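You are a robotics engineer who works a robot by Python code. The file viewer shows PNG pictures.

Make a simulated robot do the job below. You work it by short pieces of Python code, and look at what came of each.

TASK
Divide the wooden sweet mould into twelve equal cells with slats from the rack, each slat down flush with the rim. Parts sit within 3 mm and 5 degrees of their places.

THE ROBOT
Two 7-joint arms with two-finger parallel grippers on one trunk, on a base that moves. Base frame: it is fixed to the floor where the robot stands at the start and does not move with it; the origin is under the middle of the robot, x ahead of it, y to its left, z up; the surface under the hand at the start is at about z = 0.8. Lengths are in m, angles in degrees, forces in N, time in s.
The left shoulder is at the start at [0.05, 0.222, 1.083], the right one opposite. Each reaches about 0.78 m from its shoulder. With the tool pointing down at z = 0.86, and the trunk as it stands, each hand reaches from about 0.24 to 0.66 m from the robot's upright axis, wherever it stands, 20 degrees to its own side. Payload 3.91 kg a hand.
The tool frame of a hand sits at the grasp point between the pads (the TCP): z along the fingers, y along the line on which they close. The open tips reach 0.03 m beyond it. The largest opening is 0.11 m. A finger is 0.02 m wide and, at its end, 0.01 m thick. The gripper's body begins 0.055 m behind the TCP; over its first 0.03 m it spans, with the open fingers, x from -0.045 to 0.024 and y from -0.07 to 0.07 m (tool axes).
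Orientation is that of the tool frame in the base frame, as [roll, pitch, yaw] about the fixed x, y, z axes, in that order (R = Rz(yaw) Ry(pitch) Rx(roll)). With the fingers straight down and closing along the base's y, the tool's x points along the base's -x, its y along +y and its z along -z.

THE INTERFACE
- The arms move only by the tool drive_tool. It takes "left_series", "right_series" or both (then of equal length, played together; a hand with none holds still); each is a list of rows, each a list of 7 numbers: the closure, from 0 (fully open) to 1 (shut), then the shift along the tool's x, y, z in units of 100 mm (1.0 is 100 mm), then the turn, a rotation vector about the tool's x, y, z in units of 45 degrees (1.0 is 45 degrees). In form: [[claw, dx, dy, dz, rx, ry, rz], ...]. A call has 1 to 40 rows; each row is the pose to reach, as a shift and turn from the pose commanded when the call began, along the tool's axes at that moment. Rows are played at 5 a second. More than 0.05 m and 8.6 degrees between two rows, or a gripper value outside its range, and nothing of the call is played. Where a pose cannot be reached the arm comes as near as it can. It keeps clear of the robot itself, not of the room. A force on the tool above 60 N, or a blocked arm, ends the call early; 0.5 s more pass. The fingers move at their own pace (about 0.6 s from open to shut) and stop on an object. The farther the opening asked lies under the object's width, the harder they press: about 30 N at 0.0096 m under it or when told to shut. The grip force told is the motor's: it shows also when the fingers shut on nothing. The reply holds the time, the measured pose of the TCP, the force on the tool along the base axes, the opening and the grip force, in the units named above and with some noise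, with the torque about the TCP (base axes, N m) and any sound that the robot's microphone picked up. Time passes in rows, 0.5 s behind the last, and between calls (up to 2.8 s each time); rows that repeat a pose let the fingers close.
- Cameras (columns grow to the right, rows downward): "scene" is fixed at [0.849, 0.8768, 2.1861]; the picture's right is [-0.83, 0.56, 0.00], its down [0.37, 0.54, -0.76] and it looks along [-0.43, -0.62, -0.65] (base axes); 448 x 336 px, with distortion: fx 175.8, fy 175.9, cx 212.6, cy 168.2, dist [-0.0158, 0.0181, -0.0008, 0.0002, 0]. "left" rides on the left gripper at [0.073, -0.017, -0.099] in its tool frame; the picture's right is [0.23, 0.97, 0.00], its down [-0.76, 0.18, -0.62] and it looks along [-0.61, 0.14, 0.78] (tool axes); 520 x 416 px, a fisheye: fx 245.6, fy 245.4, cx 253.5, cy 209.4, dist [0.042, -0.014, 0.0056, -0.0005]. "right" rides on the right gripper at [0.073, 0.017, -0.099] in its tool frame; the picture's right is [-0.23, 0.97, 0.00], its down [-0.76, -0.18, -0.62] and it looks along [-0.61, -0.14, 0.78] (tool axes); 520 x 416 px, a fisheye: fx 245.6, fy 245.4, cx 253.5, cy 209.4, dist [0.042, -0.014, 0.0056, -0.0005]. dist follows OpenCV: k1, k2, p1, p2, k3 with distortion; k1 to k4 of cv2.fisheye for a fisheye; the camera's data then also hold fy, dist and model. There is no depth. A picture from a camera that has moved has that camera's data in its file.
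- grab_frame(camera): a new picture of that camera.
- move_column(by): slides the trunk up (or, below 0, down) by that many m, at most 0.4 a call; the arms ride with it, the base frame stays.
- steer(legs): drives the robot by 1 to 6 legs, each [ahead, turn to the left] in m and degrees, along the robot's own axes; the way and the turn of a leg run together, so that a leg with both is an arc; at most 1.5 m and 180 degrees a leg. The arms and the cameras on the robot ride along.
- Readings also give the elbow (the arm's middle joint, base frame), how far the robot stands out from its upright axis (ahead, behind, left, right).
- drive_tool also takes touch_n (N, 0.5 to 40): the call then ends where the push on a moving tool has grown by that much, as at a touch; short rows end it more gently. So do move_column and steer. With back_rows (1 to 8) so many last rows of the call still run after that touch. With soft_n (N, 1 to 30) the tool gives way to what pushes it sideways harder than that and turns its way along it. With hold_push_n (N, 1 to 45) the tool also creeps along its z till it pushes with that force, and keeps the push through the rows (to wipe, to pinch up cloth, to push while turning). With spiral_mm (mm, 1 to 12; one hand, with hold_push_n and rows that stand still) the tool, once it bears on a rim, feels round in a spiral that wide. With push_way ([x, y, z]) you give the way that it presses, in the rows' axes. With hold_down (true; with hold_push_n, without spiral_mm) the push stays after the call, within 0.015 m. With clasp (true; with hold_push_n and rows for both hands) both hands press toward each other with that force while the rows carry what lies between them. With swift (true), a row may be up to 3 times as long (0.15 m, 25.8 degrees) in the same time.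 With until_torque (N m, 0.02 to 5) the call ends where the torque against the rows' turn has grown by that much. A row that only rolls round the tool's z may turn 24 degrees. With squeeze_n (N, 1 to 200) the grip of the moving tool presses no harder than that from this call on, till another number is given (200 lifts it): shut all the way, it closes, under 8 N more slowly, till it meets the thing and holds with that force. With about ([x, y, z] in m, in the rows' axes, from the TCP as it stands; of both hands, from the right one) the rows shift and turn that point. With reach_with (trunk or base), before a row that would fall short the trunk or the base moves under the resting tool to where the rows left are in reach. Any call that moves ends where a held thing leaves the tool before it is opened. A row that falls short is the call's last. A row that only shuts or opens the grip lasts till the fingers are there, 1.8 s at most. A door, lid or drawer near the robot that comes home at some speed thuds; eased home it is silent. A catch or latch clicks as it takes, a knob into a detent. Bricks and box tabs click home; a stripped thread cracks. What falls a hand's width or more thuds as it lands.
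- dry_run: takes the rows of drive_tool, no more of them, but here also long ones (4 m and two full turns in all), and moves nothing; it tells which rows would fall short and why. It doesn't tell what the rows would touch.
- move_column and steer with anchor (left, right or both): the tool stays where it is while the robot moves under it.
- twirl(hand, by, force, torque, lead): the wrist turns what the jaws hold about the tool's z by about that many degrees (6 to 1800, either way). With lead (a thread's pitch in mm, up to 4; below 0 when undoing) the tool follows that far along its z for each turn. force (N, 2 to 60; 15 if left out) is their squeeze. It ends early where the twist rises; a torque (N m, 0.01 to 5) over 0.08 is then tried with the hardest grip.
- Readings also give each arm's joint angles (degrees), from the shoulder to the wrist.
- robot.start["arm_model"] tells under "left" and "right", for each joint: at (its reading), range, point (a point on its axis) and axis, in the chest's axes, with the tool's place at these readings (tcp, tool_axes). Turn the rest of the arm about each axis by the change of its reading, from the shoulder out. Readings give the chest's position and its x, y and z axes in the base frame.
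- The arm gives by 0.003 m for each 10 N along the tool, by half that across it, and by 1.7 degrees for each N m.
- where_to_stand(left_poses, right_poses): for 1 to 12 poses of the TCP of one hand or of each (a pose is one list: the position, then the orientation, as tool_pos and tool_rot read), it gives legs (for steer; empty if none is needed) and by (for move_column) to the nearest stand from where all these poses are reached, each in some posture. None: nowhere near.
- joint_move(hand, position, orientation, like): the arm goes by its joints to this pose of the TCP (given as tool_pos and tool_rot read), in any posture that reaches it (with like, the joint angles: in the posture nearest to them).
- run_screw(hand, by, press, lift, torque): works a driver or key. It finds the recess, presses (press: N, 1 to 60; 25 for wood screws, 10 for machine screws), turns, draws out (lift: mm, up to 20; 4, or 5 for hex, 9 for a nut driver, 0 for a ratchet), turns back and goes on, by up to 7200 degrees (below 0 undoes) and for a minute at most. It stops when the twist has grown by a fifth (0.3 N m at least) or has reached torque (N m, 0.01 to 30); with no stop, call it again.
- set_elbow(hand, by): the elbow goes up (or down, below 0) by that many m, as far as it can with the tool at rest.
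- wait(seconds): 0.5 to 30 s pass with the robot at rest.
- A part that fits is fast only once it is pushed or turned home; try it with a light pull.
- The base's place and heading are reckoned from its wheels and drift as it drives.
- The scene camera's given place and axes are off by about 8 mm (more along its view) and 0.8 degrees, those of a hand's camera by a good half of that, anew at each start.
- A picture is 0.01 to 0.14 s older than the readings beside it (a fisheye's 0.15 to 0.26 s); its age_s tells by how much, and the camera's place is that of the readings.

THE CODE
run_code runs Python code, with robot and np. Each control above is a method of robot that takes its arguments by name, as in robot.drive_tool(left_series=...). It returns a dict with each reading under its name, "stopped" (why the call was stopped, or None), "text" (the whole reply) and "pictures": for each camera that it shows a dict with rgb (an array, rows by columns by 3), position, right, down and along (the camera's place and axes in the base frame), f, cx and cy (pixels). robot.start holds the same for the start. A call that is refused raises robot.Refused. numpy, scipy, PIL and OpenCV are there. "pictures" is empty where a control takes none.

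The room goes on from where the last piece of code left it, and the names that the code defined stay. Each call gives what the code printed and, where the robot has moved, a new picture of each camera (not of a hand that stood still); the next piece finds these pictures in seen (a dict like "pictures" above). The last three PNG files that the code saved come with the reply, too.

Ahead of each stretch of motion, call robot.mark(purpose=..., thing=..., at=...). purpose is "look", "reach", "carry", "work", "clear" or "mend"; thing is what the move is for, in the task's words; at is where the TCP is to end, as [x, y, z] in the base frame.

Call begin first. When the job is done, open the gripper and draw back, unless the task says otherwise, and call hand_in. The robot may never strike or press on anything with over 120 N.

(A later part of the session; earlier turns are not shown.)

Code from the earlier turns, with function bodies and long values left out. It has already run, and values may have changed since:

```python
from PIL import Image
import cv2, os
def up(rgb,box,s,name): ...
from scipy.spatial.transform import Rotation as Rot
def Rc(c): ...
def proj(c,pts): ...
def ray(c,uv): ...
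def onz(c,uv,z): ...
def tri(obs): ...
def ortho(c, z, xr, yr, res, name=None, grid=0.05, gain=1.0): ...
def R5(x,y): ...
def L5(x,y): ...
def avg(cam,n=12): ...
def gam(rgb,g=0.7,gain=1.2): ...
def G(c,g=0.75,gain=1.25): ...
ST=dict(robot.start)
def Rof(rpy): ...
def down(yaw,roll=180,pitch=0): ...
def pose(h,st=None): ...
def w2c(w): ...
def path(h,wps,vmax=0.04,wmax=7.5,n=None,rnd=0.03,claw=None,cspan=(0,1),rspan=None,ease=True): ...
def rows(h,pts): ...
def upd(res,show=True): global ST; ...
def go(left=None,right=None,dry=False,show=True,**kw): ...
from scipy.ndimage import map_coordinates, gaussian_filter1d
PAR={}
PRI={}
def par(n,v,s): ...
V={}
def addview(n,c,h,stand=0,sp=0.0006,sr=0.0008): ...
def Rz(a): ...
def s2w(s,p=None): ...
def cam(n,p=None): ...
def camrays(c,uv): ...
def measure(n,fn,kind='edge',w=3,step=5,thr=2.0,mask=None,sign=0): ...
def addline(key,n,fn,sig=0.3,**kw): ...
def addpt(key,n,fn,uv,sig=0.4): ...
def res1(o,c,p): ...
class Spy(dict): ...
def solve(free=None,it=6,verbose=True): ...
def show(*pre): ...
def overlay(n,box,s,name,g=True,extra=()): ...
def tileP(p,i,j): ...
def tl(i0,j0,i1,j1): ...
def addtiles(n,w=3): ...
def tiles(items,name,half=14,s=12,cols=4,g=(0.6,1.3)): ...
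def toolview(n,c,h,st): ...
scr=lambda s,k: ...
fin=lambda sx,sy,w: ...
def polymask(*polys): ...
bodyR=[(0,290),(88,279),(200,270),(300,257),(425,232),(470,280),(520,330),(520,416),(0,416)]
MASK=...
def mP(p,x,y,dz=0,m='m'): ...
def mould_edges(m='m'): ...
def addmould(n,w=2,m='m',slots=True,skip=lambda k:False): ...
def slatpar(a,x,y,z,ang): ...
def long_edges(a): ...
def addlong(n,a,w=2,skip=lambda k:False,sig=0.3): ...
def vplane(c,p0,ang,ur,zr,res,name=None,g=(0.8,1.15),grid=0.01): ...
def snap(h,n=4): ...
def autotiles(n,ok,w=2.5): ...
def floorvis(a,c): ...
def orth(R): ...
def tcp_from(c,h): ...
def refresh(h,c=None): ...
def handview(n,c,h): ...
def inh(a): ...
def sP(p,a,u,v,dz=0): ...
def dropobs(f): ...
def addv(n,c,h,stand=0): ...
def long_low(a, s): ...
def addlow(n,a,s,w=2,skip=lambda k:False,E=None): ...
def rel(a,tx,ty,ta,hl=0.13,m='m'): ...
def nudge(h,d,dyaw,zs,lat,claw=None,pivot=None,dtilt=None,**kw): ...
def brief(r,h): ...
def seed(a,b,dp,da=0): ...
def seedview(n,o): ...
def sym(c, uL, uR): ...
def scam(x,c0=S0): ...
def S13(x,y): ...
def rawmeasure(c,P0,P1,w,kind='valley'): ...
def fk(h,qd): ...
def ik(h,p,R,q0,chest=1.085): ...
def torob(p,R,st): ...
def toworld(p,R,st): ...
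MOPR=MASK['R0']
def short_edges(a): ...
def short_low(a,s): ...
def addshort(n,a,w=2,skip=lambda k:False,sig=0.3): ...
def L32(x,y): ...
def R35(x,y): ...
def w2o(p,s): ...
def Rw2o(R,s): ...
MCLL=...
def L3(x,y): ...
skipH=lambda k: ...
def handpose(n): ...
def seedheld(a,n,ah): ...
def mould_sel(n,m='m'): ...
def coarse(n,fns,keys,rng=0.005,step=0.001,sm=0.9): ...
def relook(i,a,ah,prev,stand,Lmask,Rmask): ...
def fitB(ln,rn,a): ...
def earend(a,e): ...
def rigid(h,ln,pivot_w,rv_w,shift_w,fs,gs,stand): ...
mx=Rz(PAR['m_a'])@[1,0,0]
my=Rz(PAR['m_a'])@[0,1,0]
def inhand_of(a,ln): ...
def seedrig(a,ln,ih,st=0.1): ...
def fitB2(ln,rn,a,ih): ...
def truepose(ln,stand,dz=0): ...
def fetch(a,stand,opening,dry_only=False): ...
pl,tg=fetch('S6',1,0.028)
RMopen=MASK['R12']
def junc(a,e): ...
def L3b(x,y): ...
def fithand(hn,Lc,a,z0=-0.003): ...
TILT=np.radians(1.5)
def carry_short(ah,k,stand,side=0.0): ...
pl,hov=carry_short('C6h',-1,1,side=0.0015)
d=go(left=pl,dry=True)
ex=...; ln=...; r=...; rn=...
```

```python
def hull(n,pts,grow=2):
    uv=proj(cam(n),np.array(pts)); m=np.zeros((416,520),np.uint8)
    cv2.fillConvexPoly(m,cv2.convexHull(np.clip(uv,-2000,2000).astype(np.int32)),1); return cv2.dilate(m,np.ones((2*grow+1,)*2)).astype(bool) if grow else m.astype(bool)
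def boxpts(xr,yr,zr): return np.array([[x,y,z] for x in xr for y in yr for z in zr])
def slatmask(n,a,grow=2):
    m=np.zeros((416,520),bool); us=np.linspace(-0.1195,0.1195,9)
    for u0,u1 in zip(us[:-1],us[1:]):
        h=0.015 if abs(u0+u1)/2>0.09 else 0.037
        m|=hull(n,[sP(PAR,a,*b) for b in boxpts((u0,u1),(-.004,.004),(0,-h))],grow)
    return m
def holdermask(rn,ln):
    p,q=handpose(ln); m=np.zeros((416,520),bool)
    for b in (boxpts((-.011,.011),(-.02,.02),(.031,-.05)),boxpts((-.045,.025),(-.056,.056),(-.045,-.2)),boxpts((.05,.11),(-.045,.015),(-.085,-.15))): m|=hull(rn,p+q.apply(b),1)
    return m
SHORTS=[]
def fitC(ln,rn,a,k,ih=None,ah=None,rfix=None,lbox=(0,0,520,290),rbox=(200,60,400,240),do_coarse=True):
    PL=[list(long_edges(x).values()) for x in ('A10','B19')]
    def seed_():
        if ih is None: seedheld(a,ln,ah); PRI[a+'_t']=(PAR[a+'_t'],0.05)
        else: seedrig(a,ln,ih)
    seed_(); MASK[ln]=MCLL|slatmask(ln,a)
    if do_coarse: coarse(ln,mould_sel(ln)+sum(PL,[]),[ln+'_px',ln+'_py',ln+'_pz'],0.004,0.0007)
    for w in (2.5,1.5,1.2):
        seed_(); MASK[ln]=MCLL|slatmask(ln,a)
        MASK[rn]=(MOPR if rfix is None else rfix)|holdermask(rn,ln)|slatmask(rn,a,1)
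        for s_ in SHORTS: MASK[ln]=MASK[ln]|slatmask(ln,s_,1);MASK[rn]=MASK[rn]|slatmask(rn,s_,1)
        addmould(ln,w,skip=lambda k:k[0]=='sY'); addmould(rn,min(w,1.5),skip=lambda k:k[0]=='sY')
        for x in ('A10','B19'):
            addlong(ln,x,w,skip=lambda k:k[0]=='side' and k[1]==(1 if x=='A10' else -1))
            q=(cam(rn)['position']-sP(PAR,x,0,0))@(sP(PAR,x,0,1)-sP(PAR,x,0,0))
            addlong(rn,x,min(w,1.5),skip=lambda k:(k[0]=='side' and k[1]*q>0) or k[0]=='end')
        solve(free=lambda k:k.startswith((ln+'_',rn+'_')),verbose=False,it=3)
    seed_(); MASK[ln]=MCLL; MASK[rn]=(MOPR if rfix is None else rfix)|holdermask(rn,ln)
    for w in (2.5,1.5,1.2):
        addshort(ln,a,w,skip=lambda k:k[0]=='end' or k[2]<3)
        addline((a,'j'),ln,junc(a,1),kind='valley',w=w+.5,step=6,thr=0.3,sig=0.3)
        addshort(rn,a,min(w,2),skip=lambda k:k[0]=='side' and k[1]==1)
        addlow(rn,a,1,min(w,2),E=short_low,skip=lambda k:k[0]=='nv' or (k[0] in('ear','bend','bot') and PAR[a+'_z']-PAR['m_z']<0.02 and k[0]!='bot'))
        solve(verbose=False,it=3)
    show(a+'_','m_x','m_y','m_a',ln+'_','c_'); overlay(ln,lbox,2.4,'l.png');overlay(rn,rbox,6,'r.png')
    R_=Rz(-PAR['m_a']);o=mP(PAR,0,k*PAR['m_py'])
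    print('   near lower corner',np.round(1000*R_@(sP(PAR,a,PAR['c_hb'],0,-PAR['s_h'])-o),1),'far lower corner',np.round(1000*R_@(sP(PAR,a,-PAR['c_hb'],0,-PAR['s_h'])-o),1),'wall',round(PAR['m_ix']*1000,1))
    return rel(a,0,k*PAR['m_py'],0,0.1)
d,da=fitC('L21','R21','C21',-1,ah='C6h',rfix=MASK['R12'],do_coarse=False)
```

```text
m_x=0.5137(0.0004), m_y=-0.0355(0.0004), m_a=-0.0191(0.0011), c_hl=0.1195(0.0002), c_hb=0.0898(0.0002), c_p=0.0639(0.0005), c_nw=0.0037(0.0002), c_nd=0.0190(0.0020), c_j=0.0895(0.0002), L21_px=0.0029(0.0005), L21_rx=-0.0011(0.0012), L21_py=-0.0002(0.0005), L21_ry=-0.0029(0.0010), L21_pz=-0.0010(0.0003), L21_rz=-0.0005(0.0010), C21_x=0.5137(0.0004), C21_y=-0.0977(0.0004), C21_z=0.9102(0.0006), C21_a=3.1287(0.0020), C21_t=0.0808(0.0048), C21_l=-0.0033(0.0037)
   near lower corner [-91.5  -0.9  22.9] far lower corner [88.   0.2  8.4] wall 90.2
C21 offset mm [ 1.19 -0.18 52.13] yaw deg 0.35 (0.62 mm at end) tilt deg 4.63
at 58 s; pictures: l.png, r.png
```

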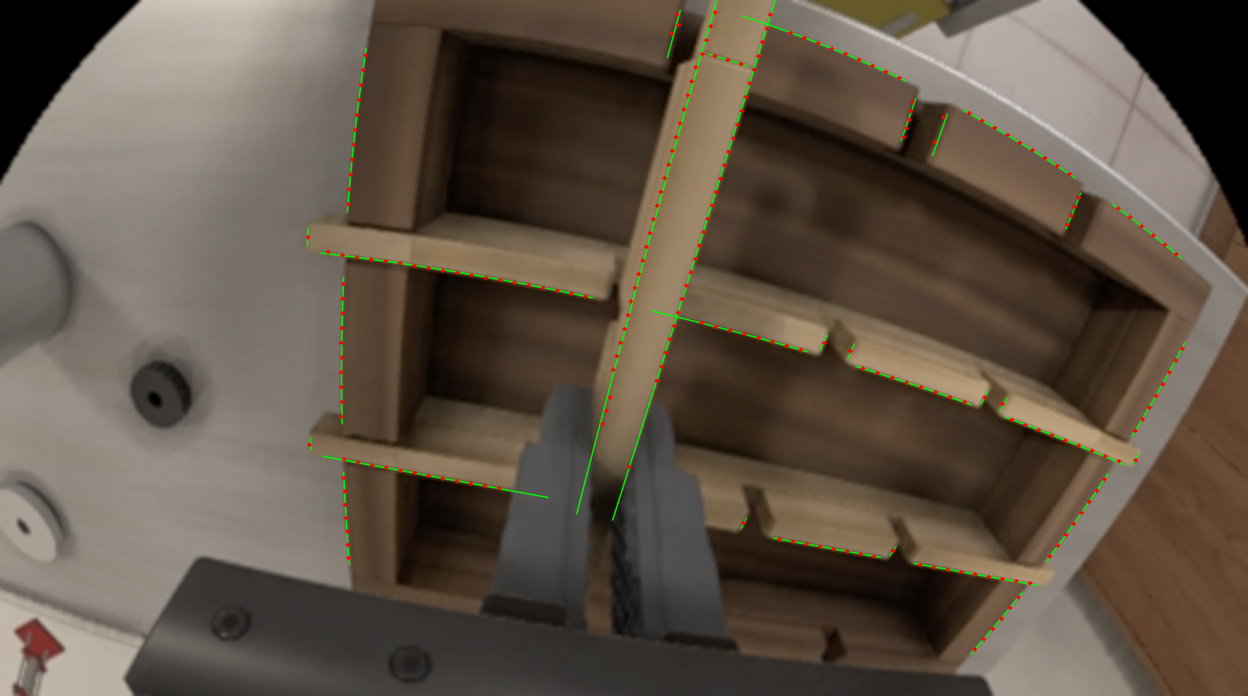

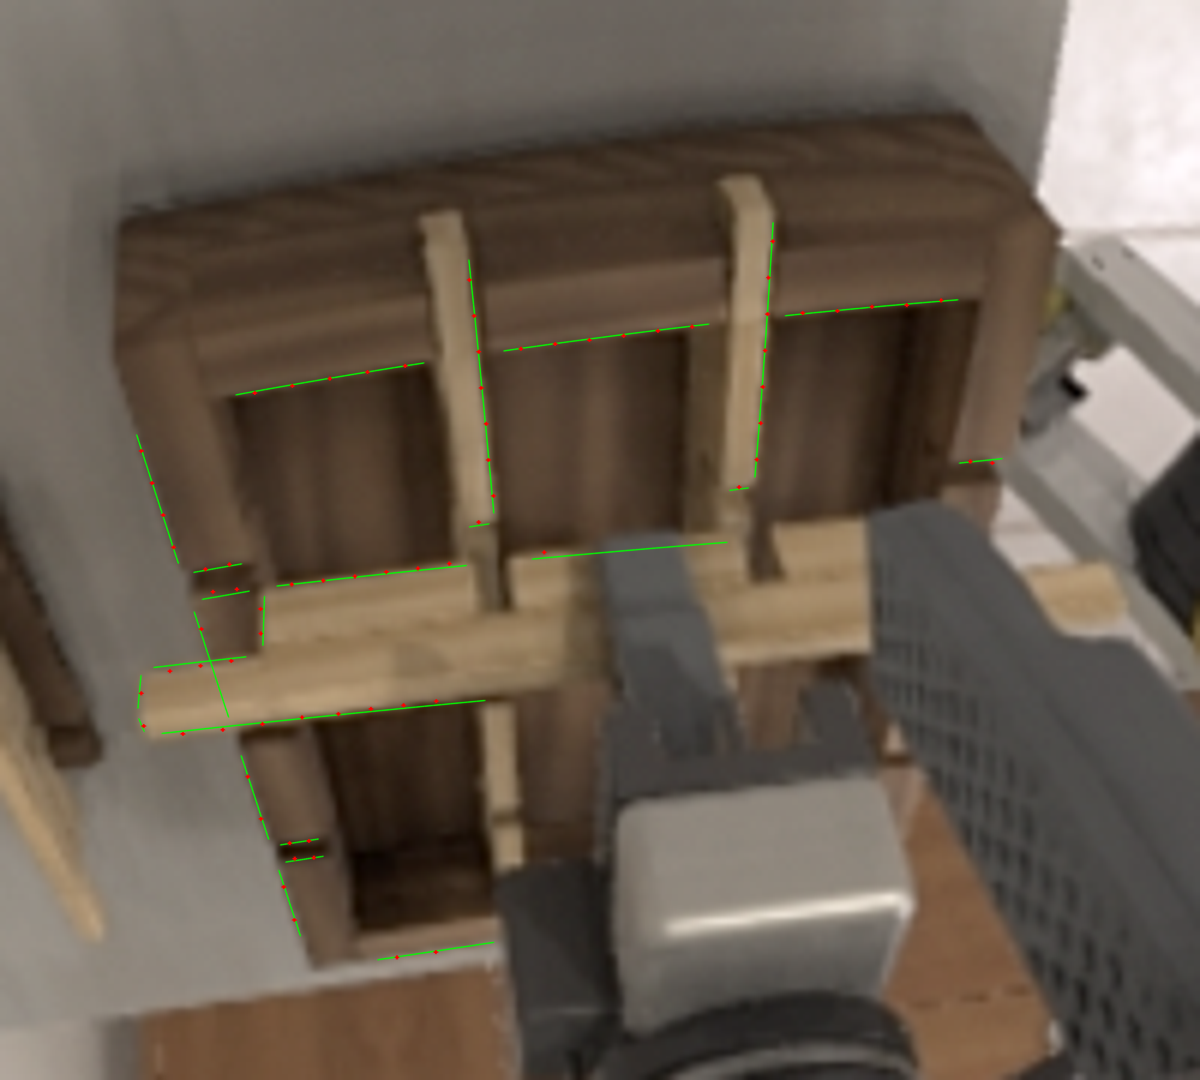

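```python
MOPR2=polymask(bodyR,[(344,145),(357,142.5),(363,146),(377,165),(390,166),(425,222),(445,222),(455,250),(380,247),(345,175)],[(165,181),(178,207),(150,280),(90,280),(128,213),(152,183)])
def holdermask(rn,ln):
    p,q=handpose(ln); m=np.zeros((416,520),bool)
    for b in (boxpts((-.0098,.0098),(-.0145,.0145),(.0305,0)),boxpts((-.01,.01),(-.019,.019),(0,-.05)),boxpts((-.04,.024),(-.054,.054),(-.052,-.2)),boxpts((.06,.10),(-.04,.005),(-.10,-.14))): m|=hull(rn,p+q.apply(b),0)
    return m
par('s_soft',0,0.0005)
def addheld(n,a,w):
    addshort(n,a,w,skip=lambda k:k[0]=='end' or k[2]<3 or k[1]==1)
    for k in (3,4,5):   # the inner top edge is only a change of shade: give it its own offset
        addline((a,'side',1,k),n,lambda p,k=k:(sP(p,a,(k/3-1)*.115,p['s_ht']+p['s_soft']),sP(p,a,((k+1)/3-1)*.115,p['s_ht']+p['s_soft'])),w=w,step=6,thr=3,mask=MASK.get(n),sig=0.9)
    addline((a,'j'),n,junc(a,1),kind='valley',w=w+.5,step=6,thr=0.3,sig=0.3)
def fitC(ln,rn,a,k,ih=None,ah=None,rfix=None,lbox=(0,0,520,290),rbox=(200,60,400,240),do_coarse=True,st=0.01):
    dropobs(lambda key:key[0] in(ln,rn))
    PL=[list(long_edges(x).values()) for x in ('A10','B19')]
    def seed_():
        if ih is None: seedheld(a,ln,ah); PRI[a+'_t']=(PAR[a+'_t'],st)
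        else: seedrig(a,ln,ih,st)
    seed_(); MASK[ln]=MCLL|slatmask(ln,a)
    if do_coarse: coarse(ln,mould_sel(ln)+sum(PL,[]),[ln+'_px',ln+'_py',ln+'_pz'],0.004,0.0007)
    for w in (2.5,1.5,1.2):
        seed_(); MASK[ln]=MCLL|slatmask(ln,a)
        MASK[rn]=(MOPR if rfix is None else rfix)|holdermask(rn,ln)|slatmask(rn,a,1)
        for s_ in SHORTS: MASK[ln]=MASK[ln]|slatmask(ln,s_,1);MASK[rn]=MASK[rn]|slatmask(rn,s_,1)
        addmould(ln,w,skip=lambda k:k[0]=='sY'); addmould(rn,min(w,1.5),skip=lambda k:k[0]=='sY')
        for x in ('A10','B19'):
            addlong(ln,x,w,skip=lambda k:k[0]=='side' and k[1]==(1 if x=='A10' else -1))
            q=(cam(rn)['position']-sP(PAR,x,0,0))@(sP(PAR,x,0,1)-sP(PAR,x,0,0))
            addlong(rn,x,min(w,1.5),skip=lambda k:(k[0]=='side' and k[1]*q>0) or k[0]=='end')
        solve(free=lambda k:k.startswith((ln+'_',rn+'_')),verbose=False,it=3)
    seed_(); MASK[ln]=MCLL; MASK[rn]=MOPR2|holdermask(rn,ln)
    for w in (2.5,1.5,1.2):
        addheld(ln,a,w); lo=PAR[a+'_z']-PAR['m_z']
        addshort(rn,a,min(w,1.5),skip=lambda k:k[0]=='side' and k[1]==1)
        addlow(rn,a,1,min(w,1.5),E=short_low,skip=lambda k:k[0]=='nv' or (k[0] in('ear','bend') and lo<0.02) or (k[0]=='bend' and lo<0.035))
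        solve(verbose=False,it=3)
    show(a+'_','m_x','m_y','m_a',ln+'_','c_','s_'); overlay(ln,lbox,2.4,'l.png');overlay(rn,rbox,6,'r.png')
    R_=Rz(-PAR['m_a']);o=mP(PAR,0,k*PAR['m_py'])
    print('   near lower corner',np.round(1000*R_@(sP(PAR,a,PAR['c_hb'],0,-PAR['s_h'])-o),1),'far lower corner',np.round(1000*R_@(sP(PAR,a,-PAR['c_hb'],0,-PAR['s_h'])-o),1),'wall',round(PAR['m_ix']*1000,1))
    print('   in hand',[np.round(x,4) for x in inhand_of(a,ln)])
    return rel(a,0,k*PAR['m_py'],0,0.1)
d,da=fitC('L21','R21','C21',-1,ah='C6h',rfix=MASK['R12'],do_coarse=False)
```

```text
m_x=0.5137(0.0004), m_y=-0.0355(0.0004), m_a=-0.0191(0.0011), s_ht=0.0039(0.0000), s_nw=0.0046(0.0000), s_h=0.0363(0.0002), s_e=0.0143(0.0001), c_hl=0.1196(0.0002), c_hb=0.0899(0.0002), c_p=0.0639(0.0005), c_nw=0.0037(0.0002), c_nd=0.0190(0.0020), c_j=0.0897(0.0002), L21_px=0.0029(0.0005), L21_rx=-0.0008(0.0012), L21_py=-0.0000(0.0005), L21_ry=-0.0033(0.0010), L21_pz=-0.0008(0.0003), L21_rz=-0.0007(0.0010), C21_x=0.5126(0.0004), C21_y=-0.0967(0.0004), C21_z=0.9058(0.0005), C21_a=3.1174(0.0020), C21_t=0.0280(0.0031), C21_l=0.0002(0.0036), s_soft=0.0008(0.0001)
   near lower corner [-90.8   1.3  13.9] far lower corner [89.   0.4  8.9] wall 90.2
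   in hand [array([-0.0026,  0.0001,  0.0029]), array([1.0004, 0.0025, 0.0025])]
C21 offset mm [ 0.13  0.83 47.75] yaw deg -0.29 (-0.51 mm at end) tilt deg 1.61
at 58 s; pictures: l.png, r.png
```

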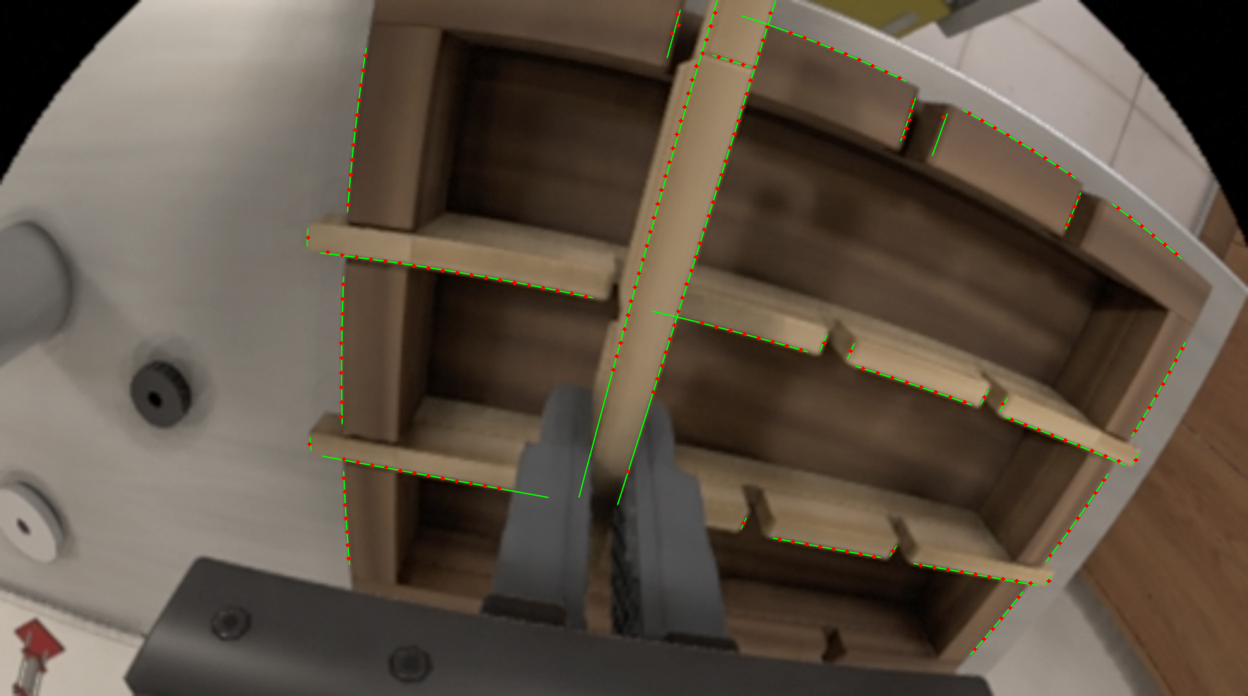

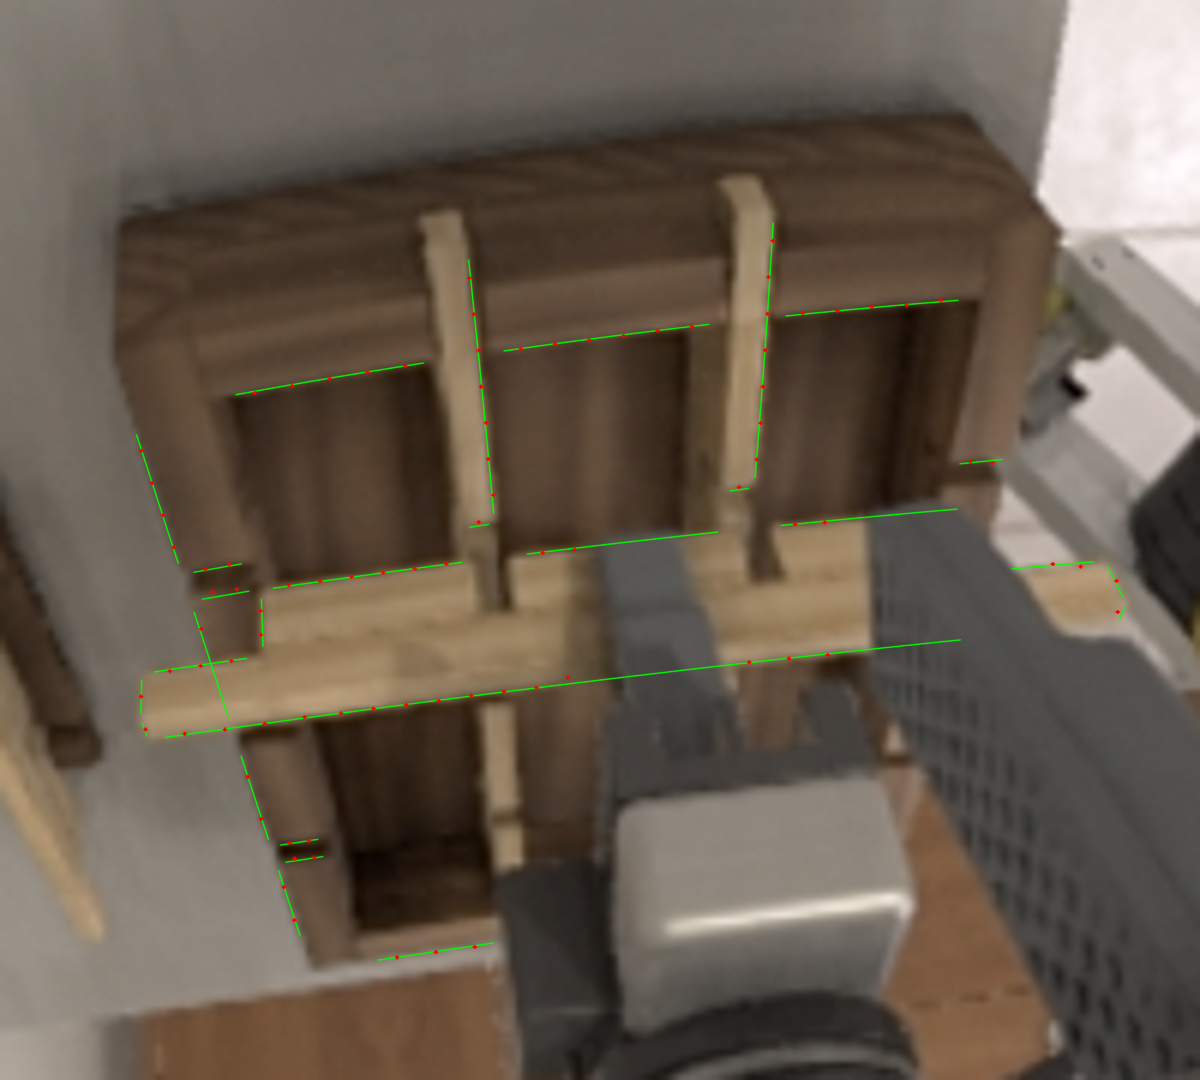

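```python
p,q=refresh('left')
dd=d-mx*0.0006
robot.mark(purpose='carry',thing='first short slat',at=(p+[dd[0],dd[1],-0.027]).tolist())
r=nudge('left',dd,da,[-0.002,-0.006,-0.010,-0.014,-0.019,-0.024,-0.027],[0.8,1,1,1,1,1,1],touch_n=3,show=False); brief(r,'left')
ih=inhand_of('C21','L21')
ln,rn=relook(22,None,None,21,1,MCLL,MASK['R12']);PAR[ln+'_pz']=0
d,da=fitC(ln,rn,'C22',-1,ih=ih,rfix=MASK['R12'],st=0.03)
```

```text
{'tool_pos': [0.5159, -0.0975, 0.8933], 'tool_rot': [179.9, -1.8, 179.1], 'wrist_force': [-0.4, -0.5, -1.3], 'wrist_torque': [0.01, 0.02, 0.02], 'width': 0.0076, 'gripper_force': 30.3} stopped: stopped in row 6 (left hand): the force on the tool changed by as much as was asked; the commanded pose now lies on the row's line, as far along as the tool got []
coarse L22 {'L22_px': np.float64(-0.0019), 'L22_py': np.float64(0.0002), 'L22_pz': np.float64(-0.0012)} 3.93
m_x=0.5137(0.0004), m_y=-0.0355(0.0004), m_a=-0.0190(0.0011), s_ht=0.0039(0.0000), s_nw=0.0045(0.0000), s_h=0.0363(0.0001), s_e=0.0142(0.0001), c_hl=0.1196(0.0002), c_hb=0.0899(0.0002), c_p=0.0639(0.0005), c_nw=0.0037(0.0002), c_nd=0.0190(0.0020), c_j=0.0898(0.0002), s_soft=0.0010(0.0001), L22_px=0.0016(0.0005), L22_rx=0.0018(0.0011), L22_py=0.0002(0.0005), L22_ry=-0.0039(0.0010), L22_pz=-0.0008(0.0003), L22_rz=-0.0015(0.0009), C22_x=0.5121(0.0004), C22_y=-0.0978(0.0004), C22_z=0.8911(0.0005), C22_a=3.1182(0.0021), C22_t=0.0340(0.0033), C22_l=0.0002(0.0036)
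   near lower corner [-91.6   0.1  -0.2] far lower corner [88.2 -0.7 -6.3] wall 90.2
   in hand [array([-0.0028,  0.0002,  0.003 ]), array([ 1.0006,  0.003 , -0.0043])]
C22 offset mm [-0.42 -0.27 33.08] yaw deg -0.25 (-0.44 mm at end) tilt deg 1.95
at 60 s; pictures: scene, left, l.png, r.png
```

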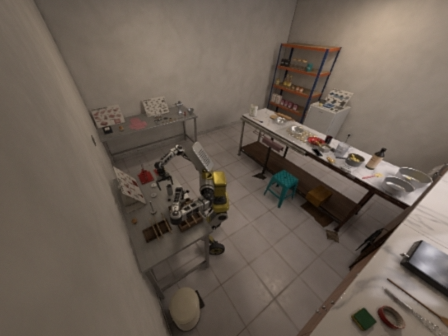

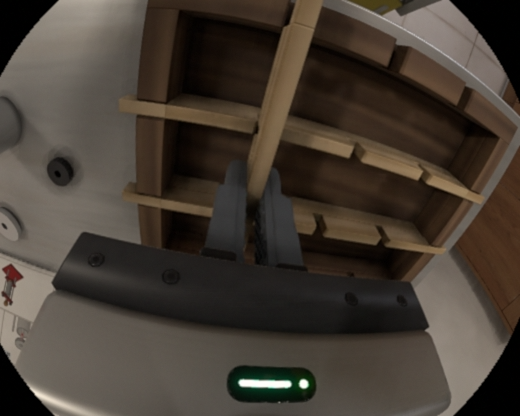

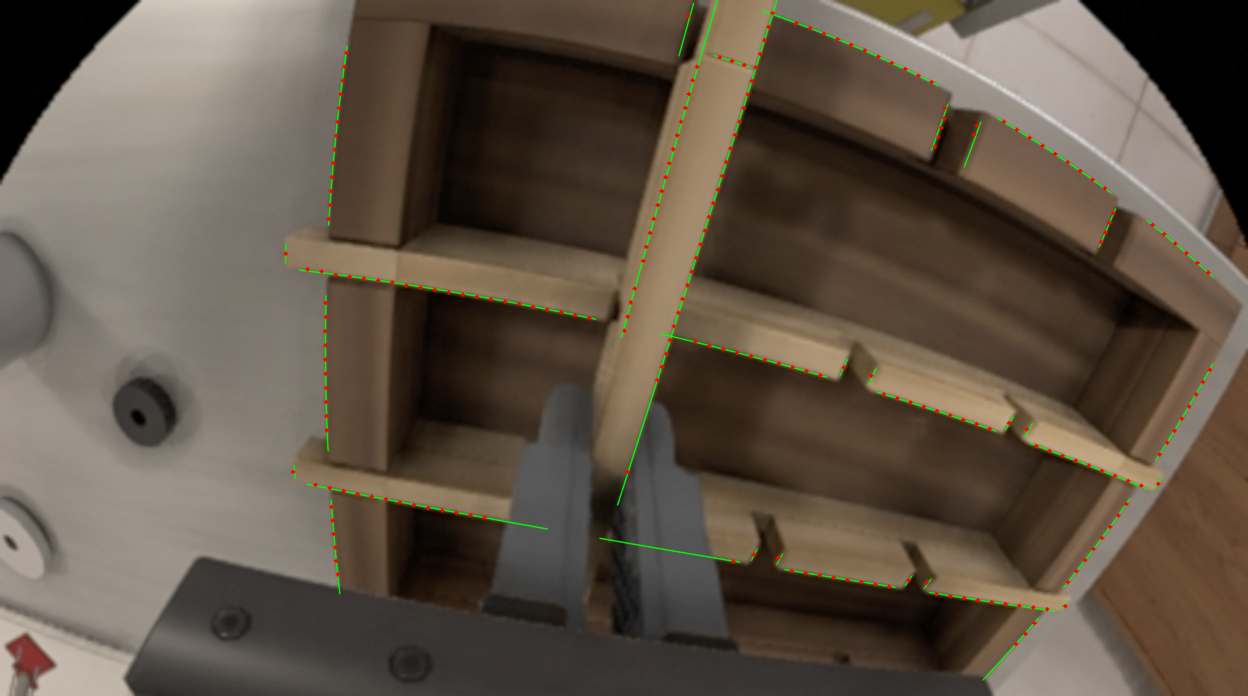

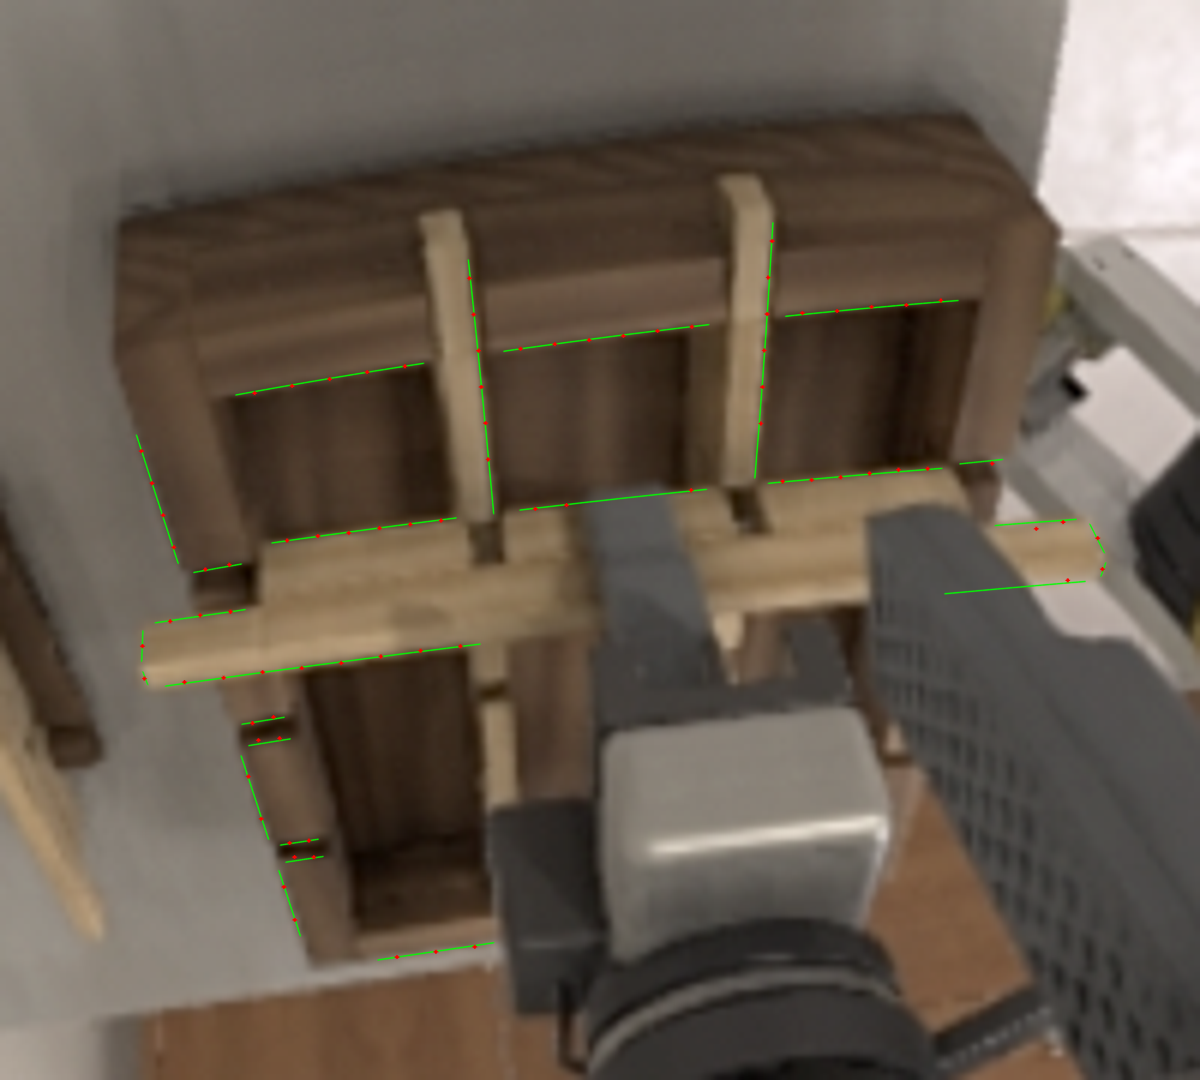

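```python
L22b,_=snap('left',12); V['L22']['c']['rgb']=L22b['rgb']
def zoom(n,box,s,name,extra=(),g=(0.55,1.35)):
    c=cam(n);x0,y0,x1,y1=box
    im=np.array(Image.fromarray(gam(c['rgb'],*g)).crop(box).resize((int((x1-x0)*s),int((y1-y0)*s)),Image.BICUBIC)); im2=im.copy()
    for P0,P1,col in extra:
        uv=proj(c,np.asarray(P0)+np.outer(np.linspace(0,1,10),np.asarray(P1)-P0))
        cv2.polylines(im2,[((((uv-[x0,y0])+.5)*s-.5)*16).astype(np.int32)],False,col,1,cv2.LINE_AA,4)
    Image.fromarray(np.hstack([im,im2]) if extra else im).save(name)
py_=PAR['m_py'];ix=PAR['m_ix'];ex=[]
for k in (-1,0):
  for e in (-1,1):
    ex+=[(mP(PAR,-ix,k*py_+e*.0051),mP(PAR,-ix-.018,k*py_+e*.0051),(0,255,255)),(mP(PAR,-ix,k*py_+e*.00425,-.0143),mP(PAR,-ix-.018,k*py_+e*.00425,-.0143),(255,0,255)),(mP(PAR,-ix,k*py_+e*.00425,-.0143),mP(PAR,-ix,k*py_+e*.00425,-.002),(255,0,255))]
ex+=[(*f(PAR),(0,255,0)) for f in short_low('C22',1).values()]
zoom('L22',(262,0,330,50),9,'l.png',ex);zoom('L22',(365,25,433,85),9,'r.png',ex)
ex=[(*f(PAR),(0,255,0)) for f in short_low('C22',1).values()]+[(*f(PAR),(0,255,255)) for f in long_edges('A10').values()]
zoom('L22',(232,100,300,165),9,'s.png',ex)
```

```text
at 60 s; pictures: l.png, r.png, s.png
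```

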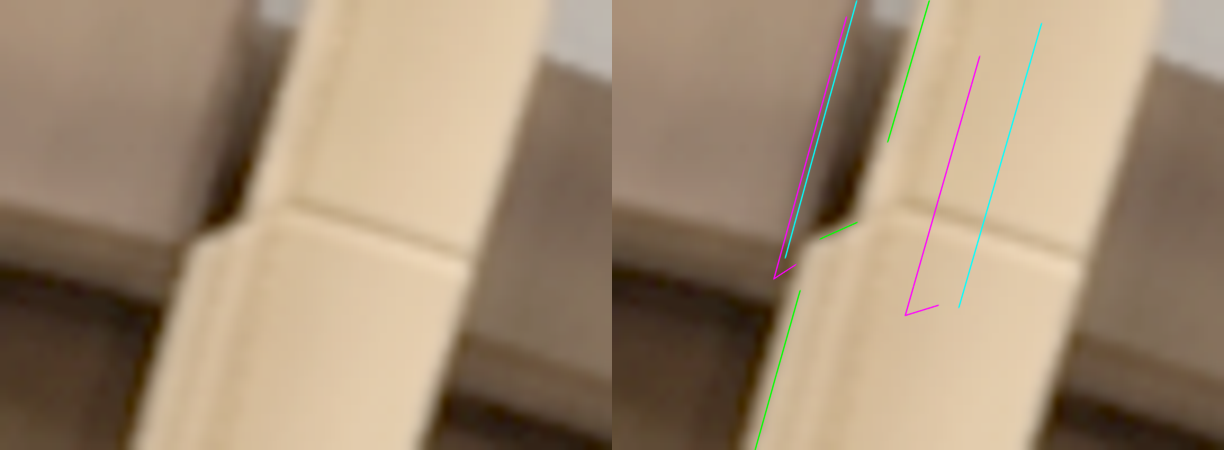

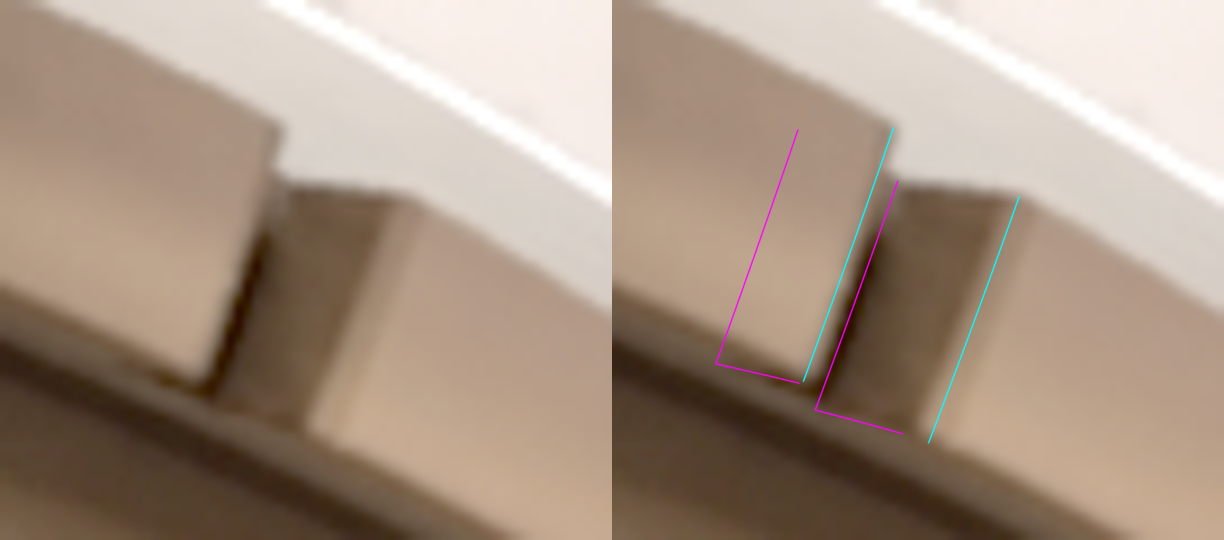

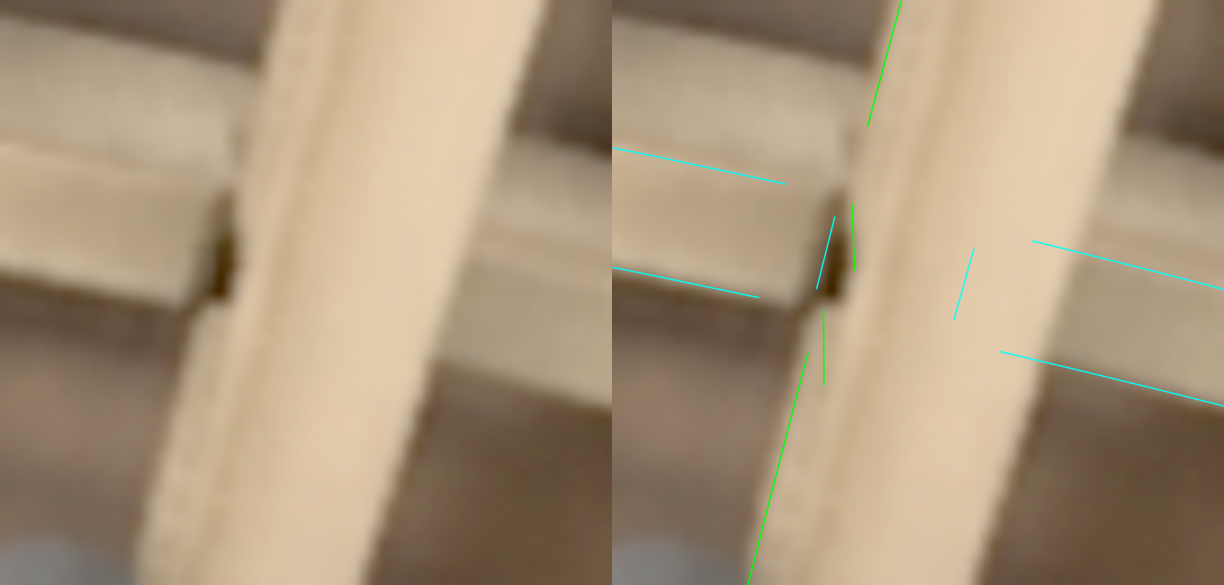

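```python
p,q=refresh('left')
robot.mark(purpose='carry',thing='first short slat',at=(p+[0,0.0003,-0.012]).tolist())
r=nudge('left',my*0.0003,0.0015,[-0.001,-0.003,-0.005,-0.007,-0.0095,-0.012],[1]*6,touch_n=6,show=False); brief(r,'left')
ih=inhand_of('C22','L22')
ln,rn=relook(23,None,None,22,1,MCLL,MASK['R12']);PAR[ln+'_pz']=0
d,da=fitC(ln,rn,'C23',-1,ih=ih,rfix=MASK['R12'],st=0.03)
```

```text
{'tool_pos': [0.5175, -0.096, 0.8814], 'tool_rot': [180.0, -1.9, 179.2], 'wrist_force': [-0.2, -0.1, -0.4], 'wrist_torque': [0.01, -0.06, 0.0], 'width': 0.0076, 'gripper_force': 30.7} stopped: None []
coarse L23 {'L23_px': np.float64(0.0002), 'L23_py': np.float64(0.0002), 'L23_pz': np.float64(0.0002)} 3.99
m_x=0.5138(0.0004), m_y=-0.0356(0.0004), m_a=-0.0190(0.0010), s_ht=0.0039(0.0000), s_nw=0.0045(0.0000), s_h=0.0363(0.0001), s_e=0.0142(0.0001), c_hl=0.1196(0.0002), c_hb=0.0899(0.0002), c_p=0.0639(0.0005), c_nw=0.0037(0.0002), c_nd=0.0190(0.0020), c_j=0.0899(0.0002), s_soft=0.0010(0.0001), L23_px=0.0009(0.0005), L23_rx=0.0005(0.0011), L23_py=-0.0002(0.0004), L23_ry=-0.0020(0.0009), L23_pz=-0.0002(0.0003), L23_rz=0.0006(0.0009), C23_x=0.5116(0.0004), C23_y=-0.0977(0.0004), C23_z=0.8792(0.0005), C23_a=3.1181(0.0021), C23_t=0.0332(0.0035), C23_l=0.0007(0.0036)
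   near lower corner [-92.1   0.2 -12.1] far lower corner [ 87.7  -0.6 -18.1] wall 90.2
   in hand [array([-0.003 ,  0.0002,  0.0029]), array([ 1.0005,  0.0038, -0.0026])]
C23 offset mm [-1.   -0.19 21.25] yaw deg -0.26 (-0.45 mm at end) tilt deg 1.90
at 62 s; pictures: scene, left, l.png, r.png
```

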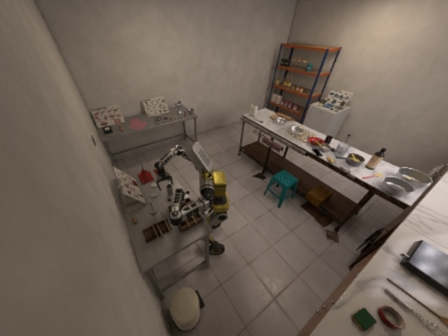

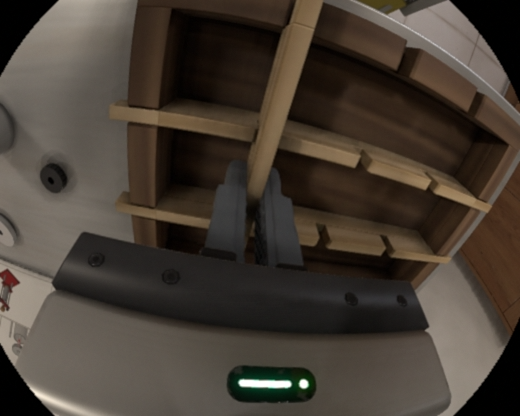

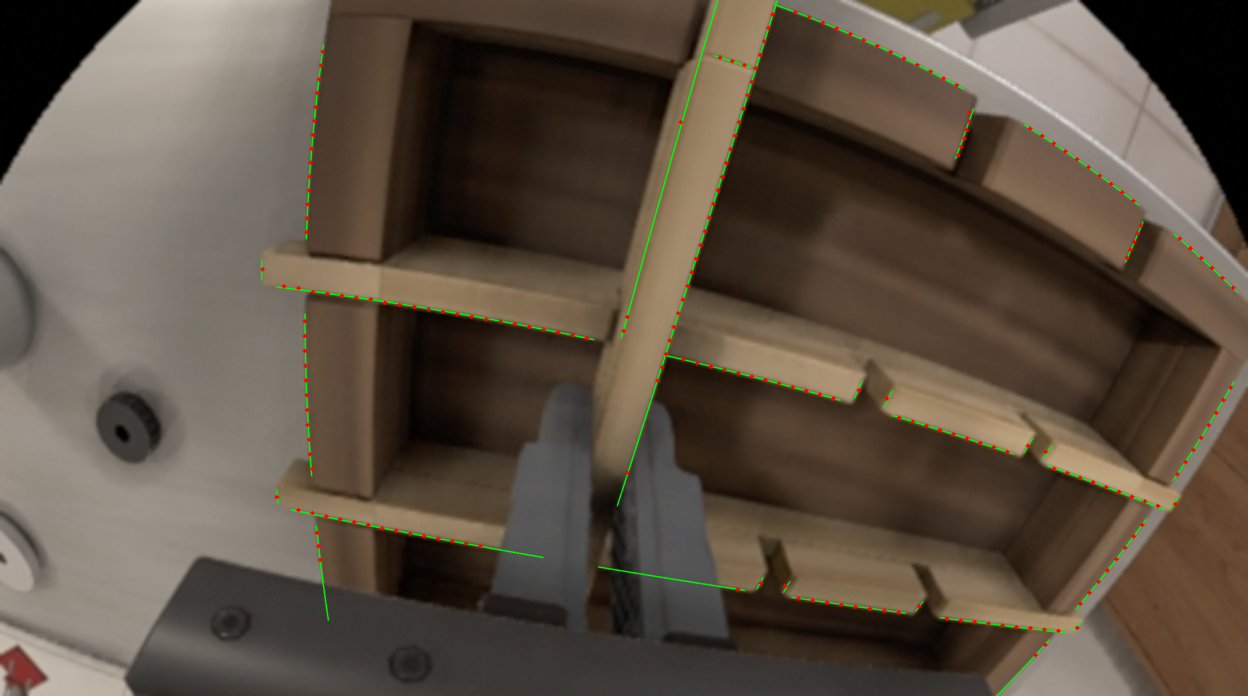

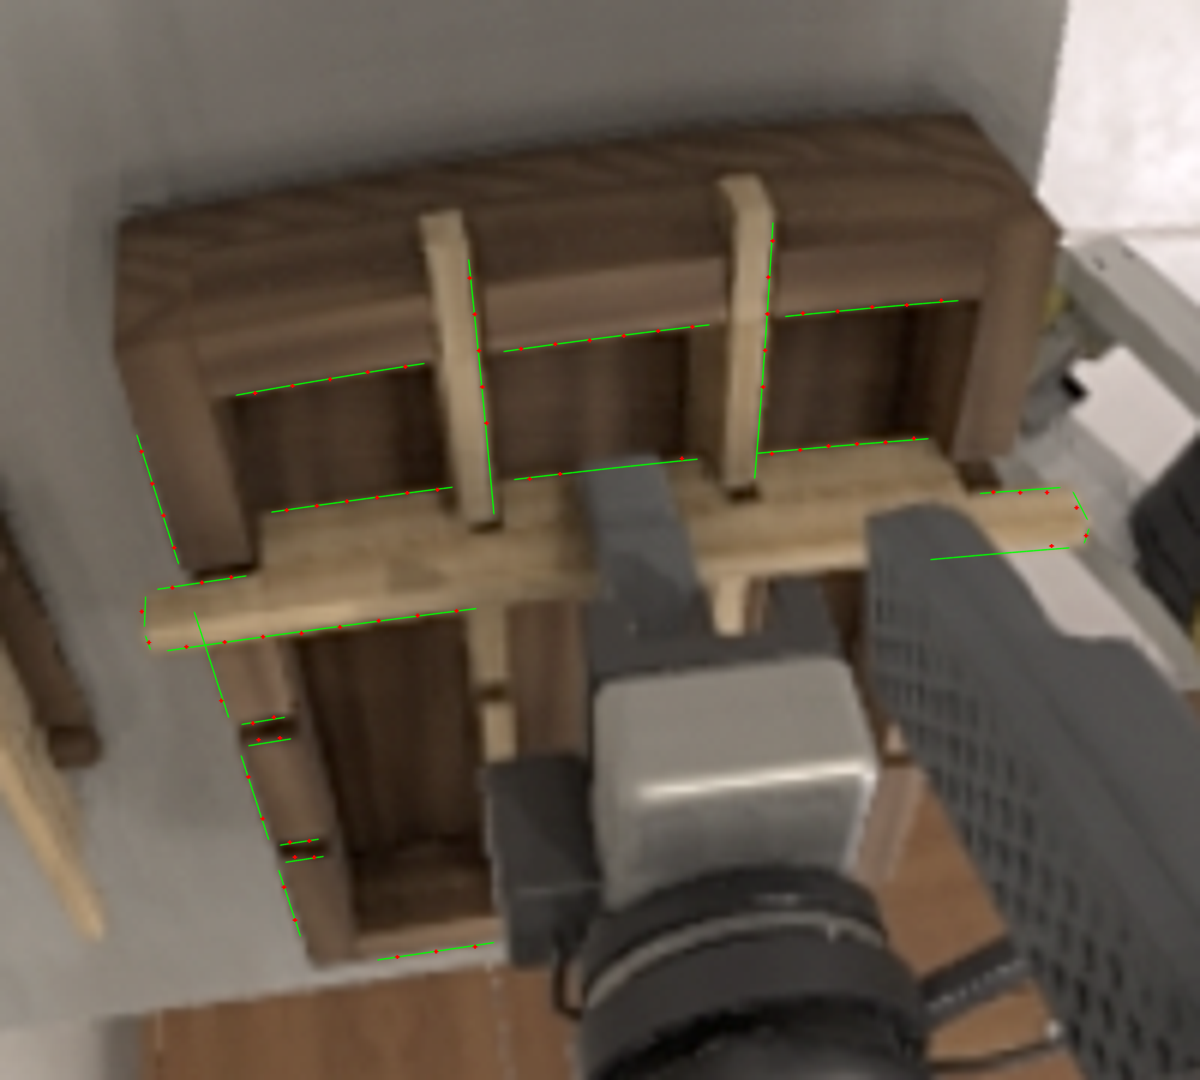

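```python
def home(a,ln,k,stand,over=0.0006,touch=8):
    p,q=refresh('left'); pt,_=handpose(ln); A_=s2w(stand)[0].T
    mx=Rz(PAR['m_a'])@[1,0,0];my=Rz(PAR['m_a'])@[0,1,0]
    bot=sP(PAR,a,0,0,-PAR['s_h']); o=mP(PAR,0,k*PAR['m_py']); ex_=(bot-o)@mx; off=PAR[a+'_z']-PAR['m_z']; t=PAR[a+'_t']
    sh=-ex_+0.0002; print('shift',sh,'offset',off)
    pl=[]
    for g,dz,f in ((0.5*sh,0,0),(sh+over,-0.0003,0),(sh+over,-0.002,0.1),(sh+over,-0.0045,0.35),(sh+over*.6,-0.0075,0.65),(sh+over*.3,-0.011,0.9),(sh,-0.0145,1),(sh,-off+0.0035,1),(sh,-off+0.0008,1),(sh,-off-0.001,1),(sh,-off-0.0022,1)):
        Rr=Rot.from_rotvec(-my*t*f); dd=Rr.apply(pt-bot)+bot-pt+mx*g+[0,0,dz]
        pl.append((1.0,p+A_@dd,Rot.from_rotvec(-A_@my*t*f)*q))
    return pl
pl=home('C23','L23',-1,1)
robot.mark(purpose='carry',thing='first short slat',at=pl[-1][1].tolist())
r=go(left=pl,touch_n=8,show=False); brief(r,'left')
ih=inhand_of('C23','L23')
ln,rn=relook(24,None,None,23,1,MCLL,MASK['R12']);PAR[ln+'_pz']=0
d,da=fitC(ln,rn,'C24',-1,ih=ih,rfix=MASK['R12'],st=0.03)
```

```text
shift 0.002408242117302419 offset 0.021250298300051873
{'tool_pos': [0.5175, -0.0962, 0.8616], 'tool_rot': [179.6, 0.3, 179.2], 'wrist_force': [-0.8, 0.0, 0.6], 'wrist_torque': [-0.02, -0.01, -0.02], 'width': 0.0076, 'gripper_force': 30.2} stopped: stopped in row 11 (left hand): the force on the tool changed by as much as was asked; the commanded pose now lies on the row's line, as far along as the tool got []
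coarse L24 {'L24_px': np.float64(-0.0005), 'L24_py': np.float64(0.0009), 'L24_pz': np.float64(-0.0019)} 3.90
m_x=0.5138(0.0004), m_y=-0.0356(0.0004), m_a=-0.0190(0.0010), s_ht=0.0039(0.0000), s_nw=0.0045(0.0000), s_h=0.0362(0.0001), s_e=0.0142(0.0001), c_hl=0.1195(0.0002), c_hb=0.0899(0.0002), c_p=0.0638(0.0005), c_nw=0.0037(0.0002), c_nd=0.0190(0.0020), c_j=0.0899(0.0002), s_soft=0.0008(0.0001), L24_px=-0.0002(0.0004), L24_rx=-0.0004(0.0011), L24_py=0.0007(0.0004), L24_ry=-0.0042(0.0009), L24_pz=-0.0022(0.0003), L24_rz=-0.0004(0.0009), C24_x=0.5126(0.0004), C24_y=-0.0971(0.0004), C24_z=0.8585(0.0006), C24_a=3.1170(0.0025), C24_t=-0.0027(0.0042), C24_l=0.0038(0.0036)
   near lower corner [-89.8   1.  -35.9] far lower corner [ 90.    0.  -35.4] wall 90.2
   in hand [array([-0.003 ,  0.    ,  0.0025]), array([ 1.0e+00,  5.8e-03, -8.0e-04])]
C24 offset mm [0.03 0.4  0.55] yaw deg -0.32 (-0.55 mm at end) tilt deg -0.16
at 65 s; pictures: scene, left, l.png, r.png
```

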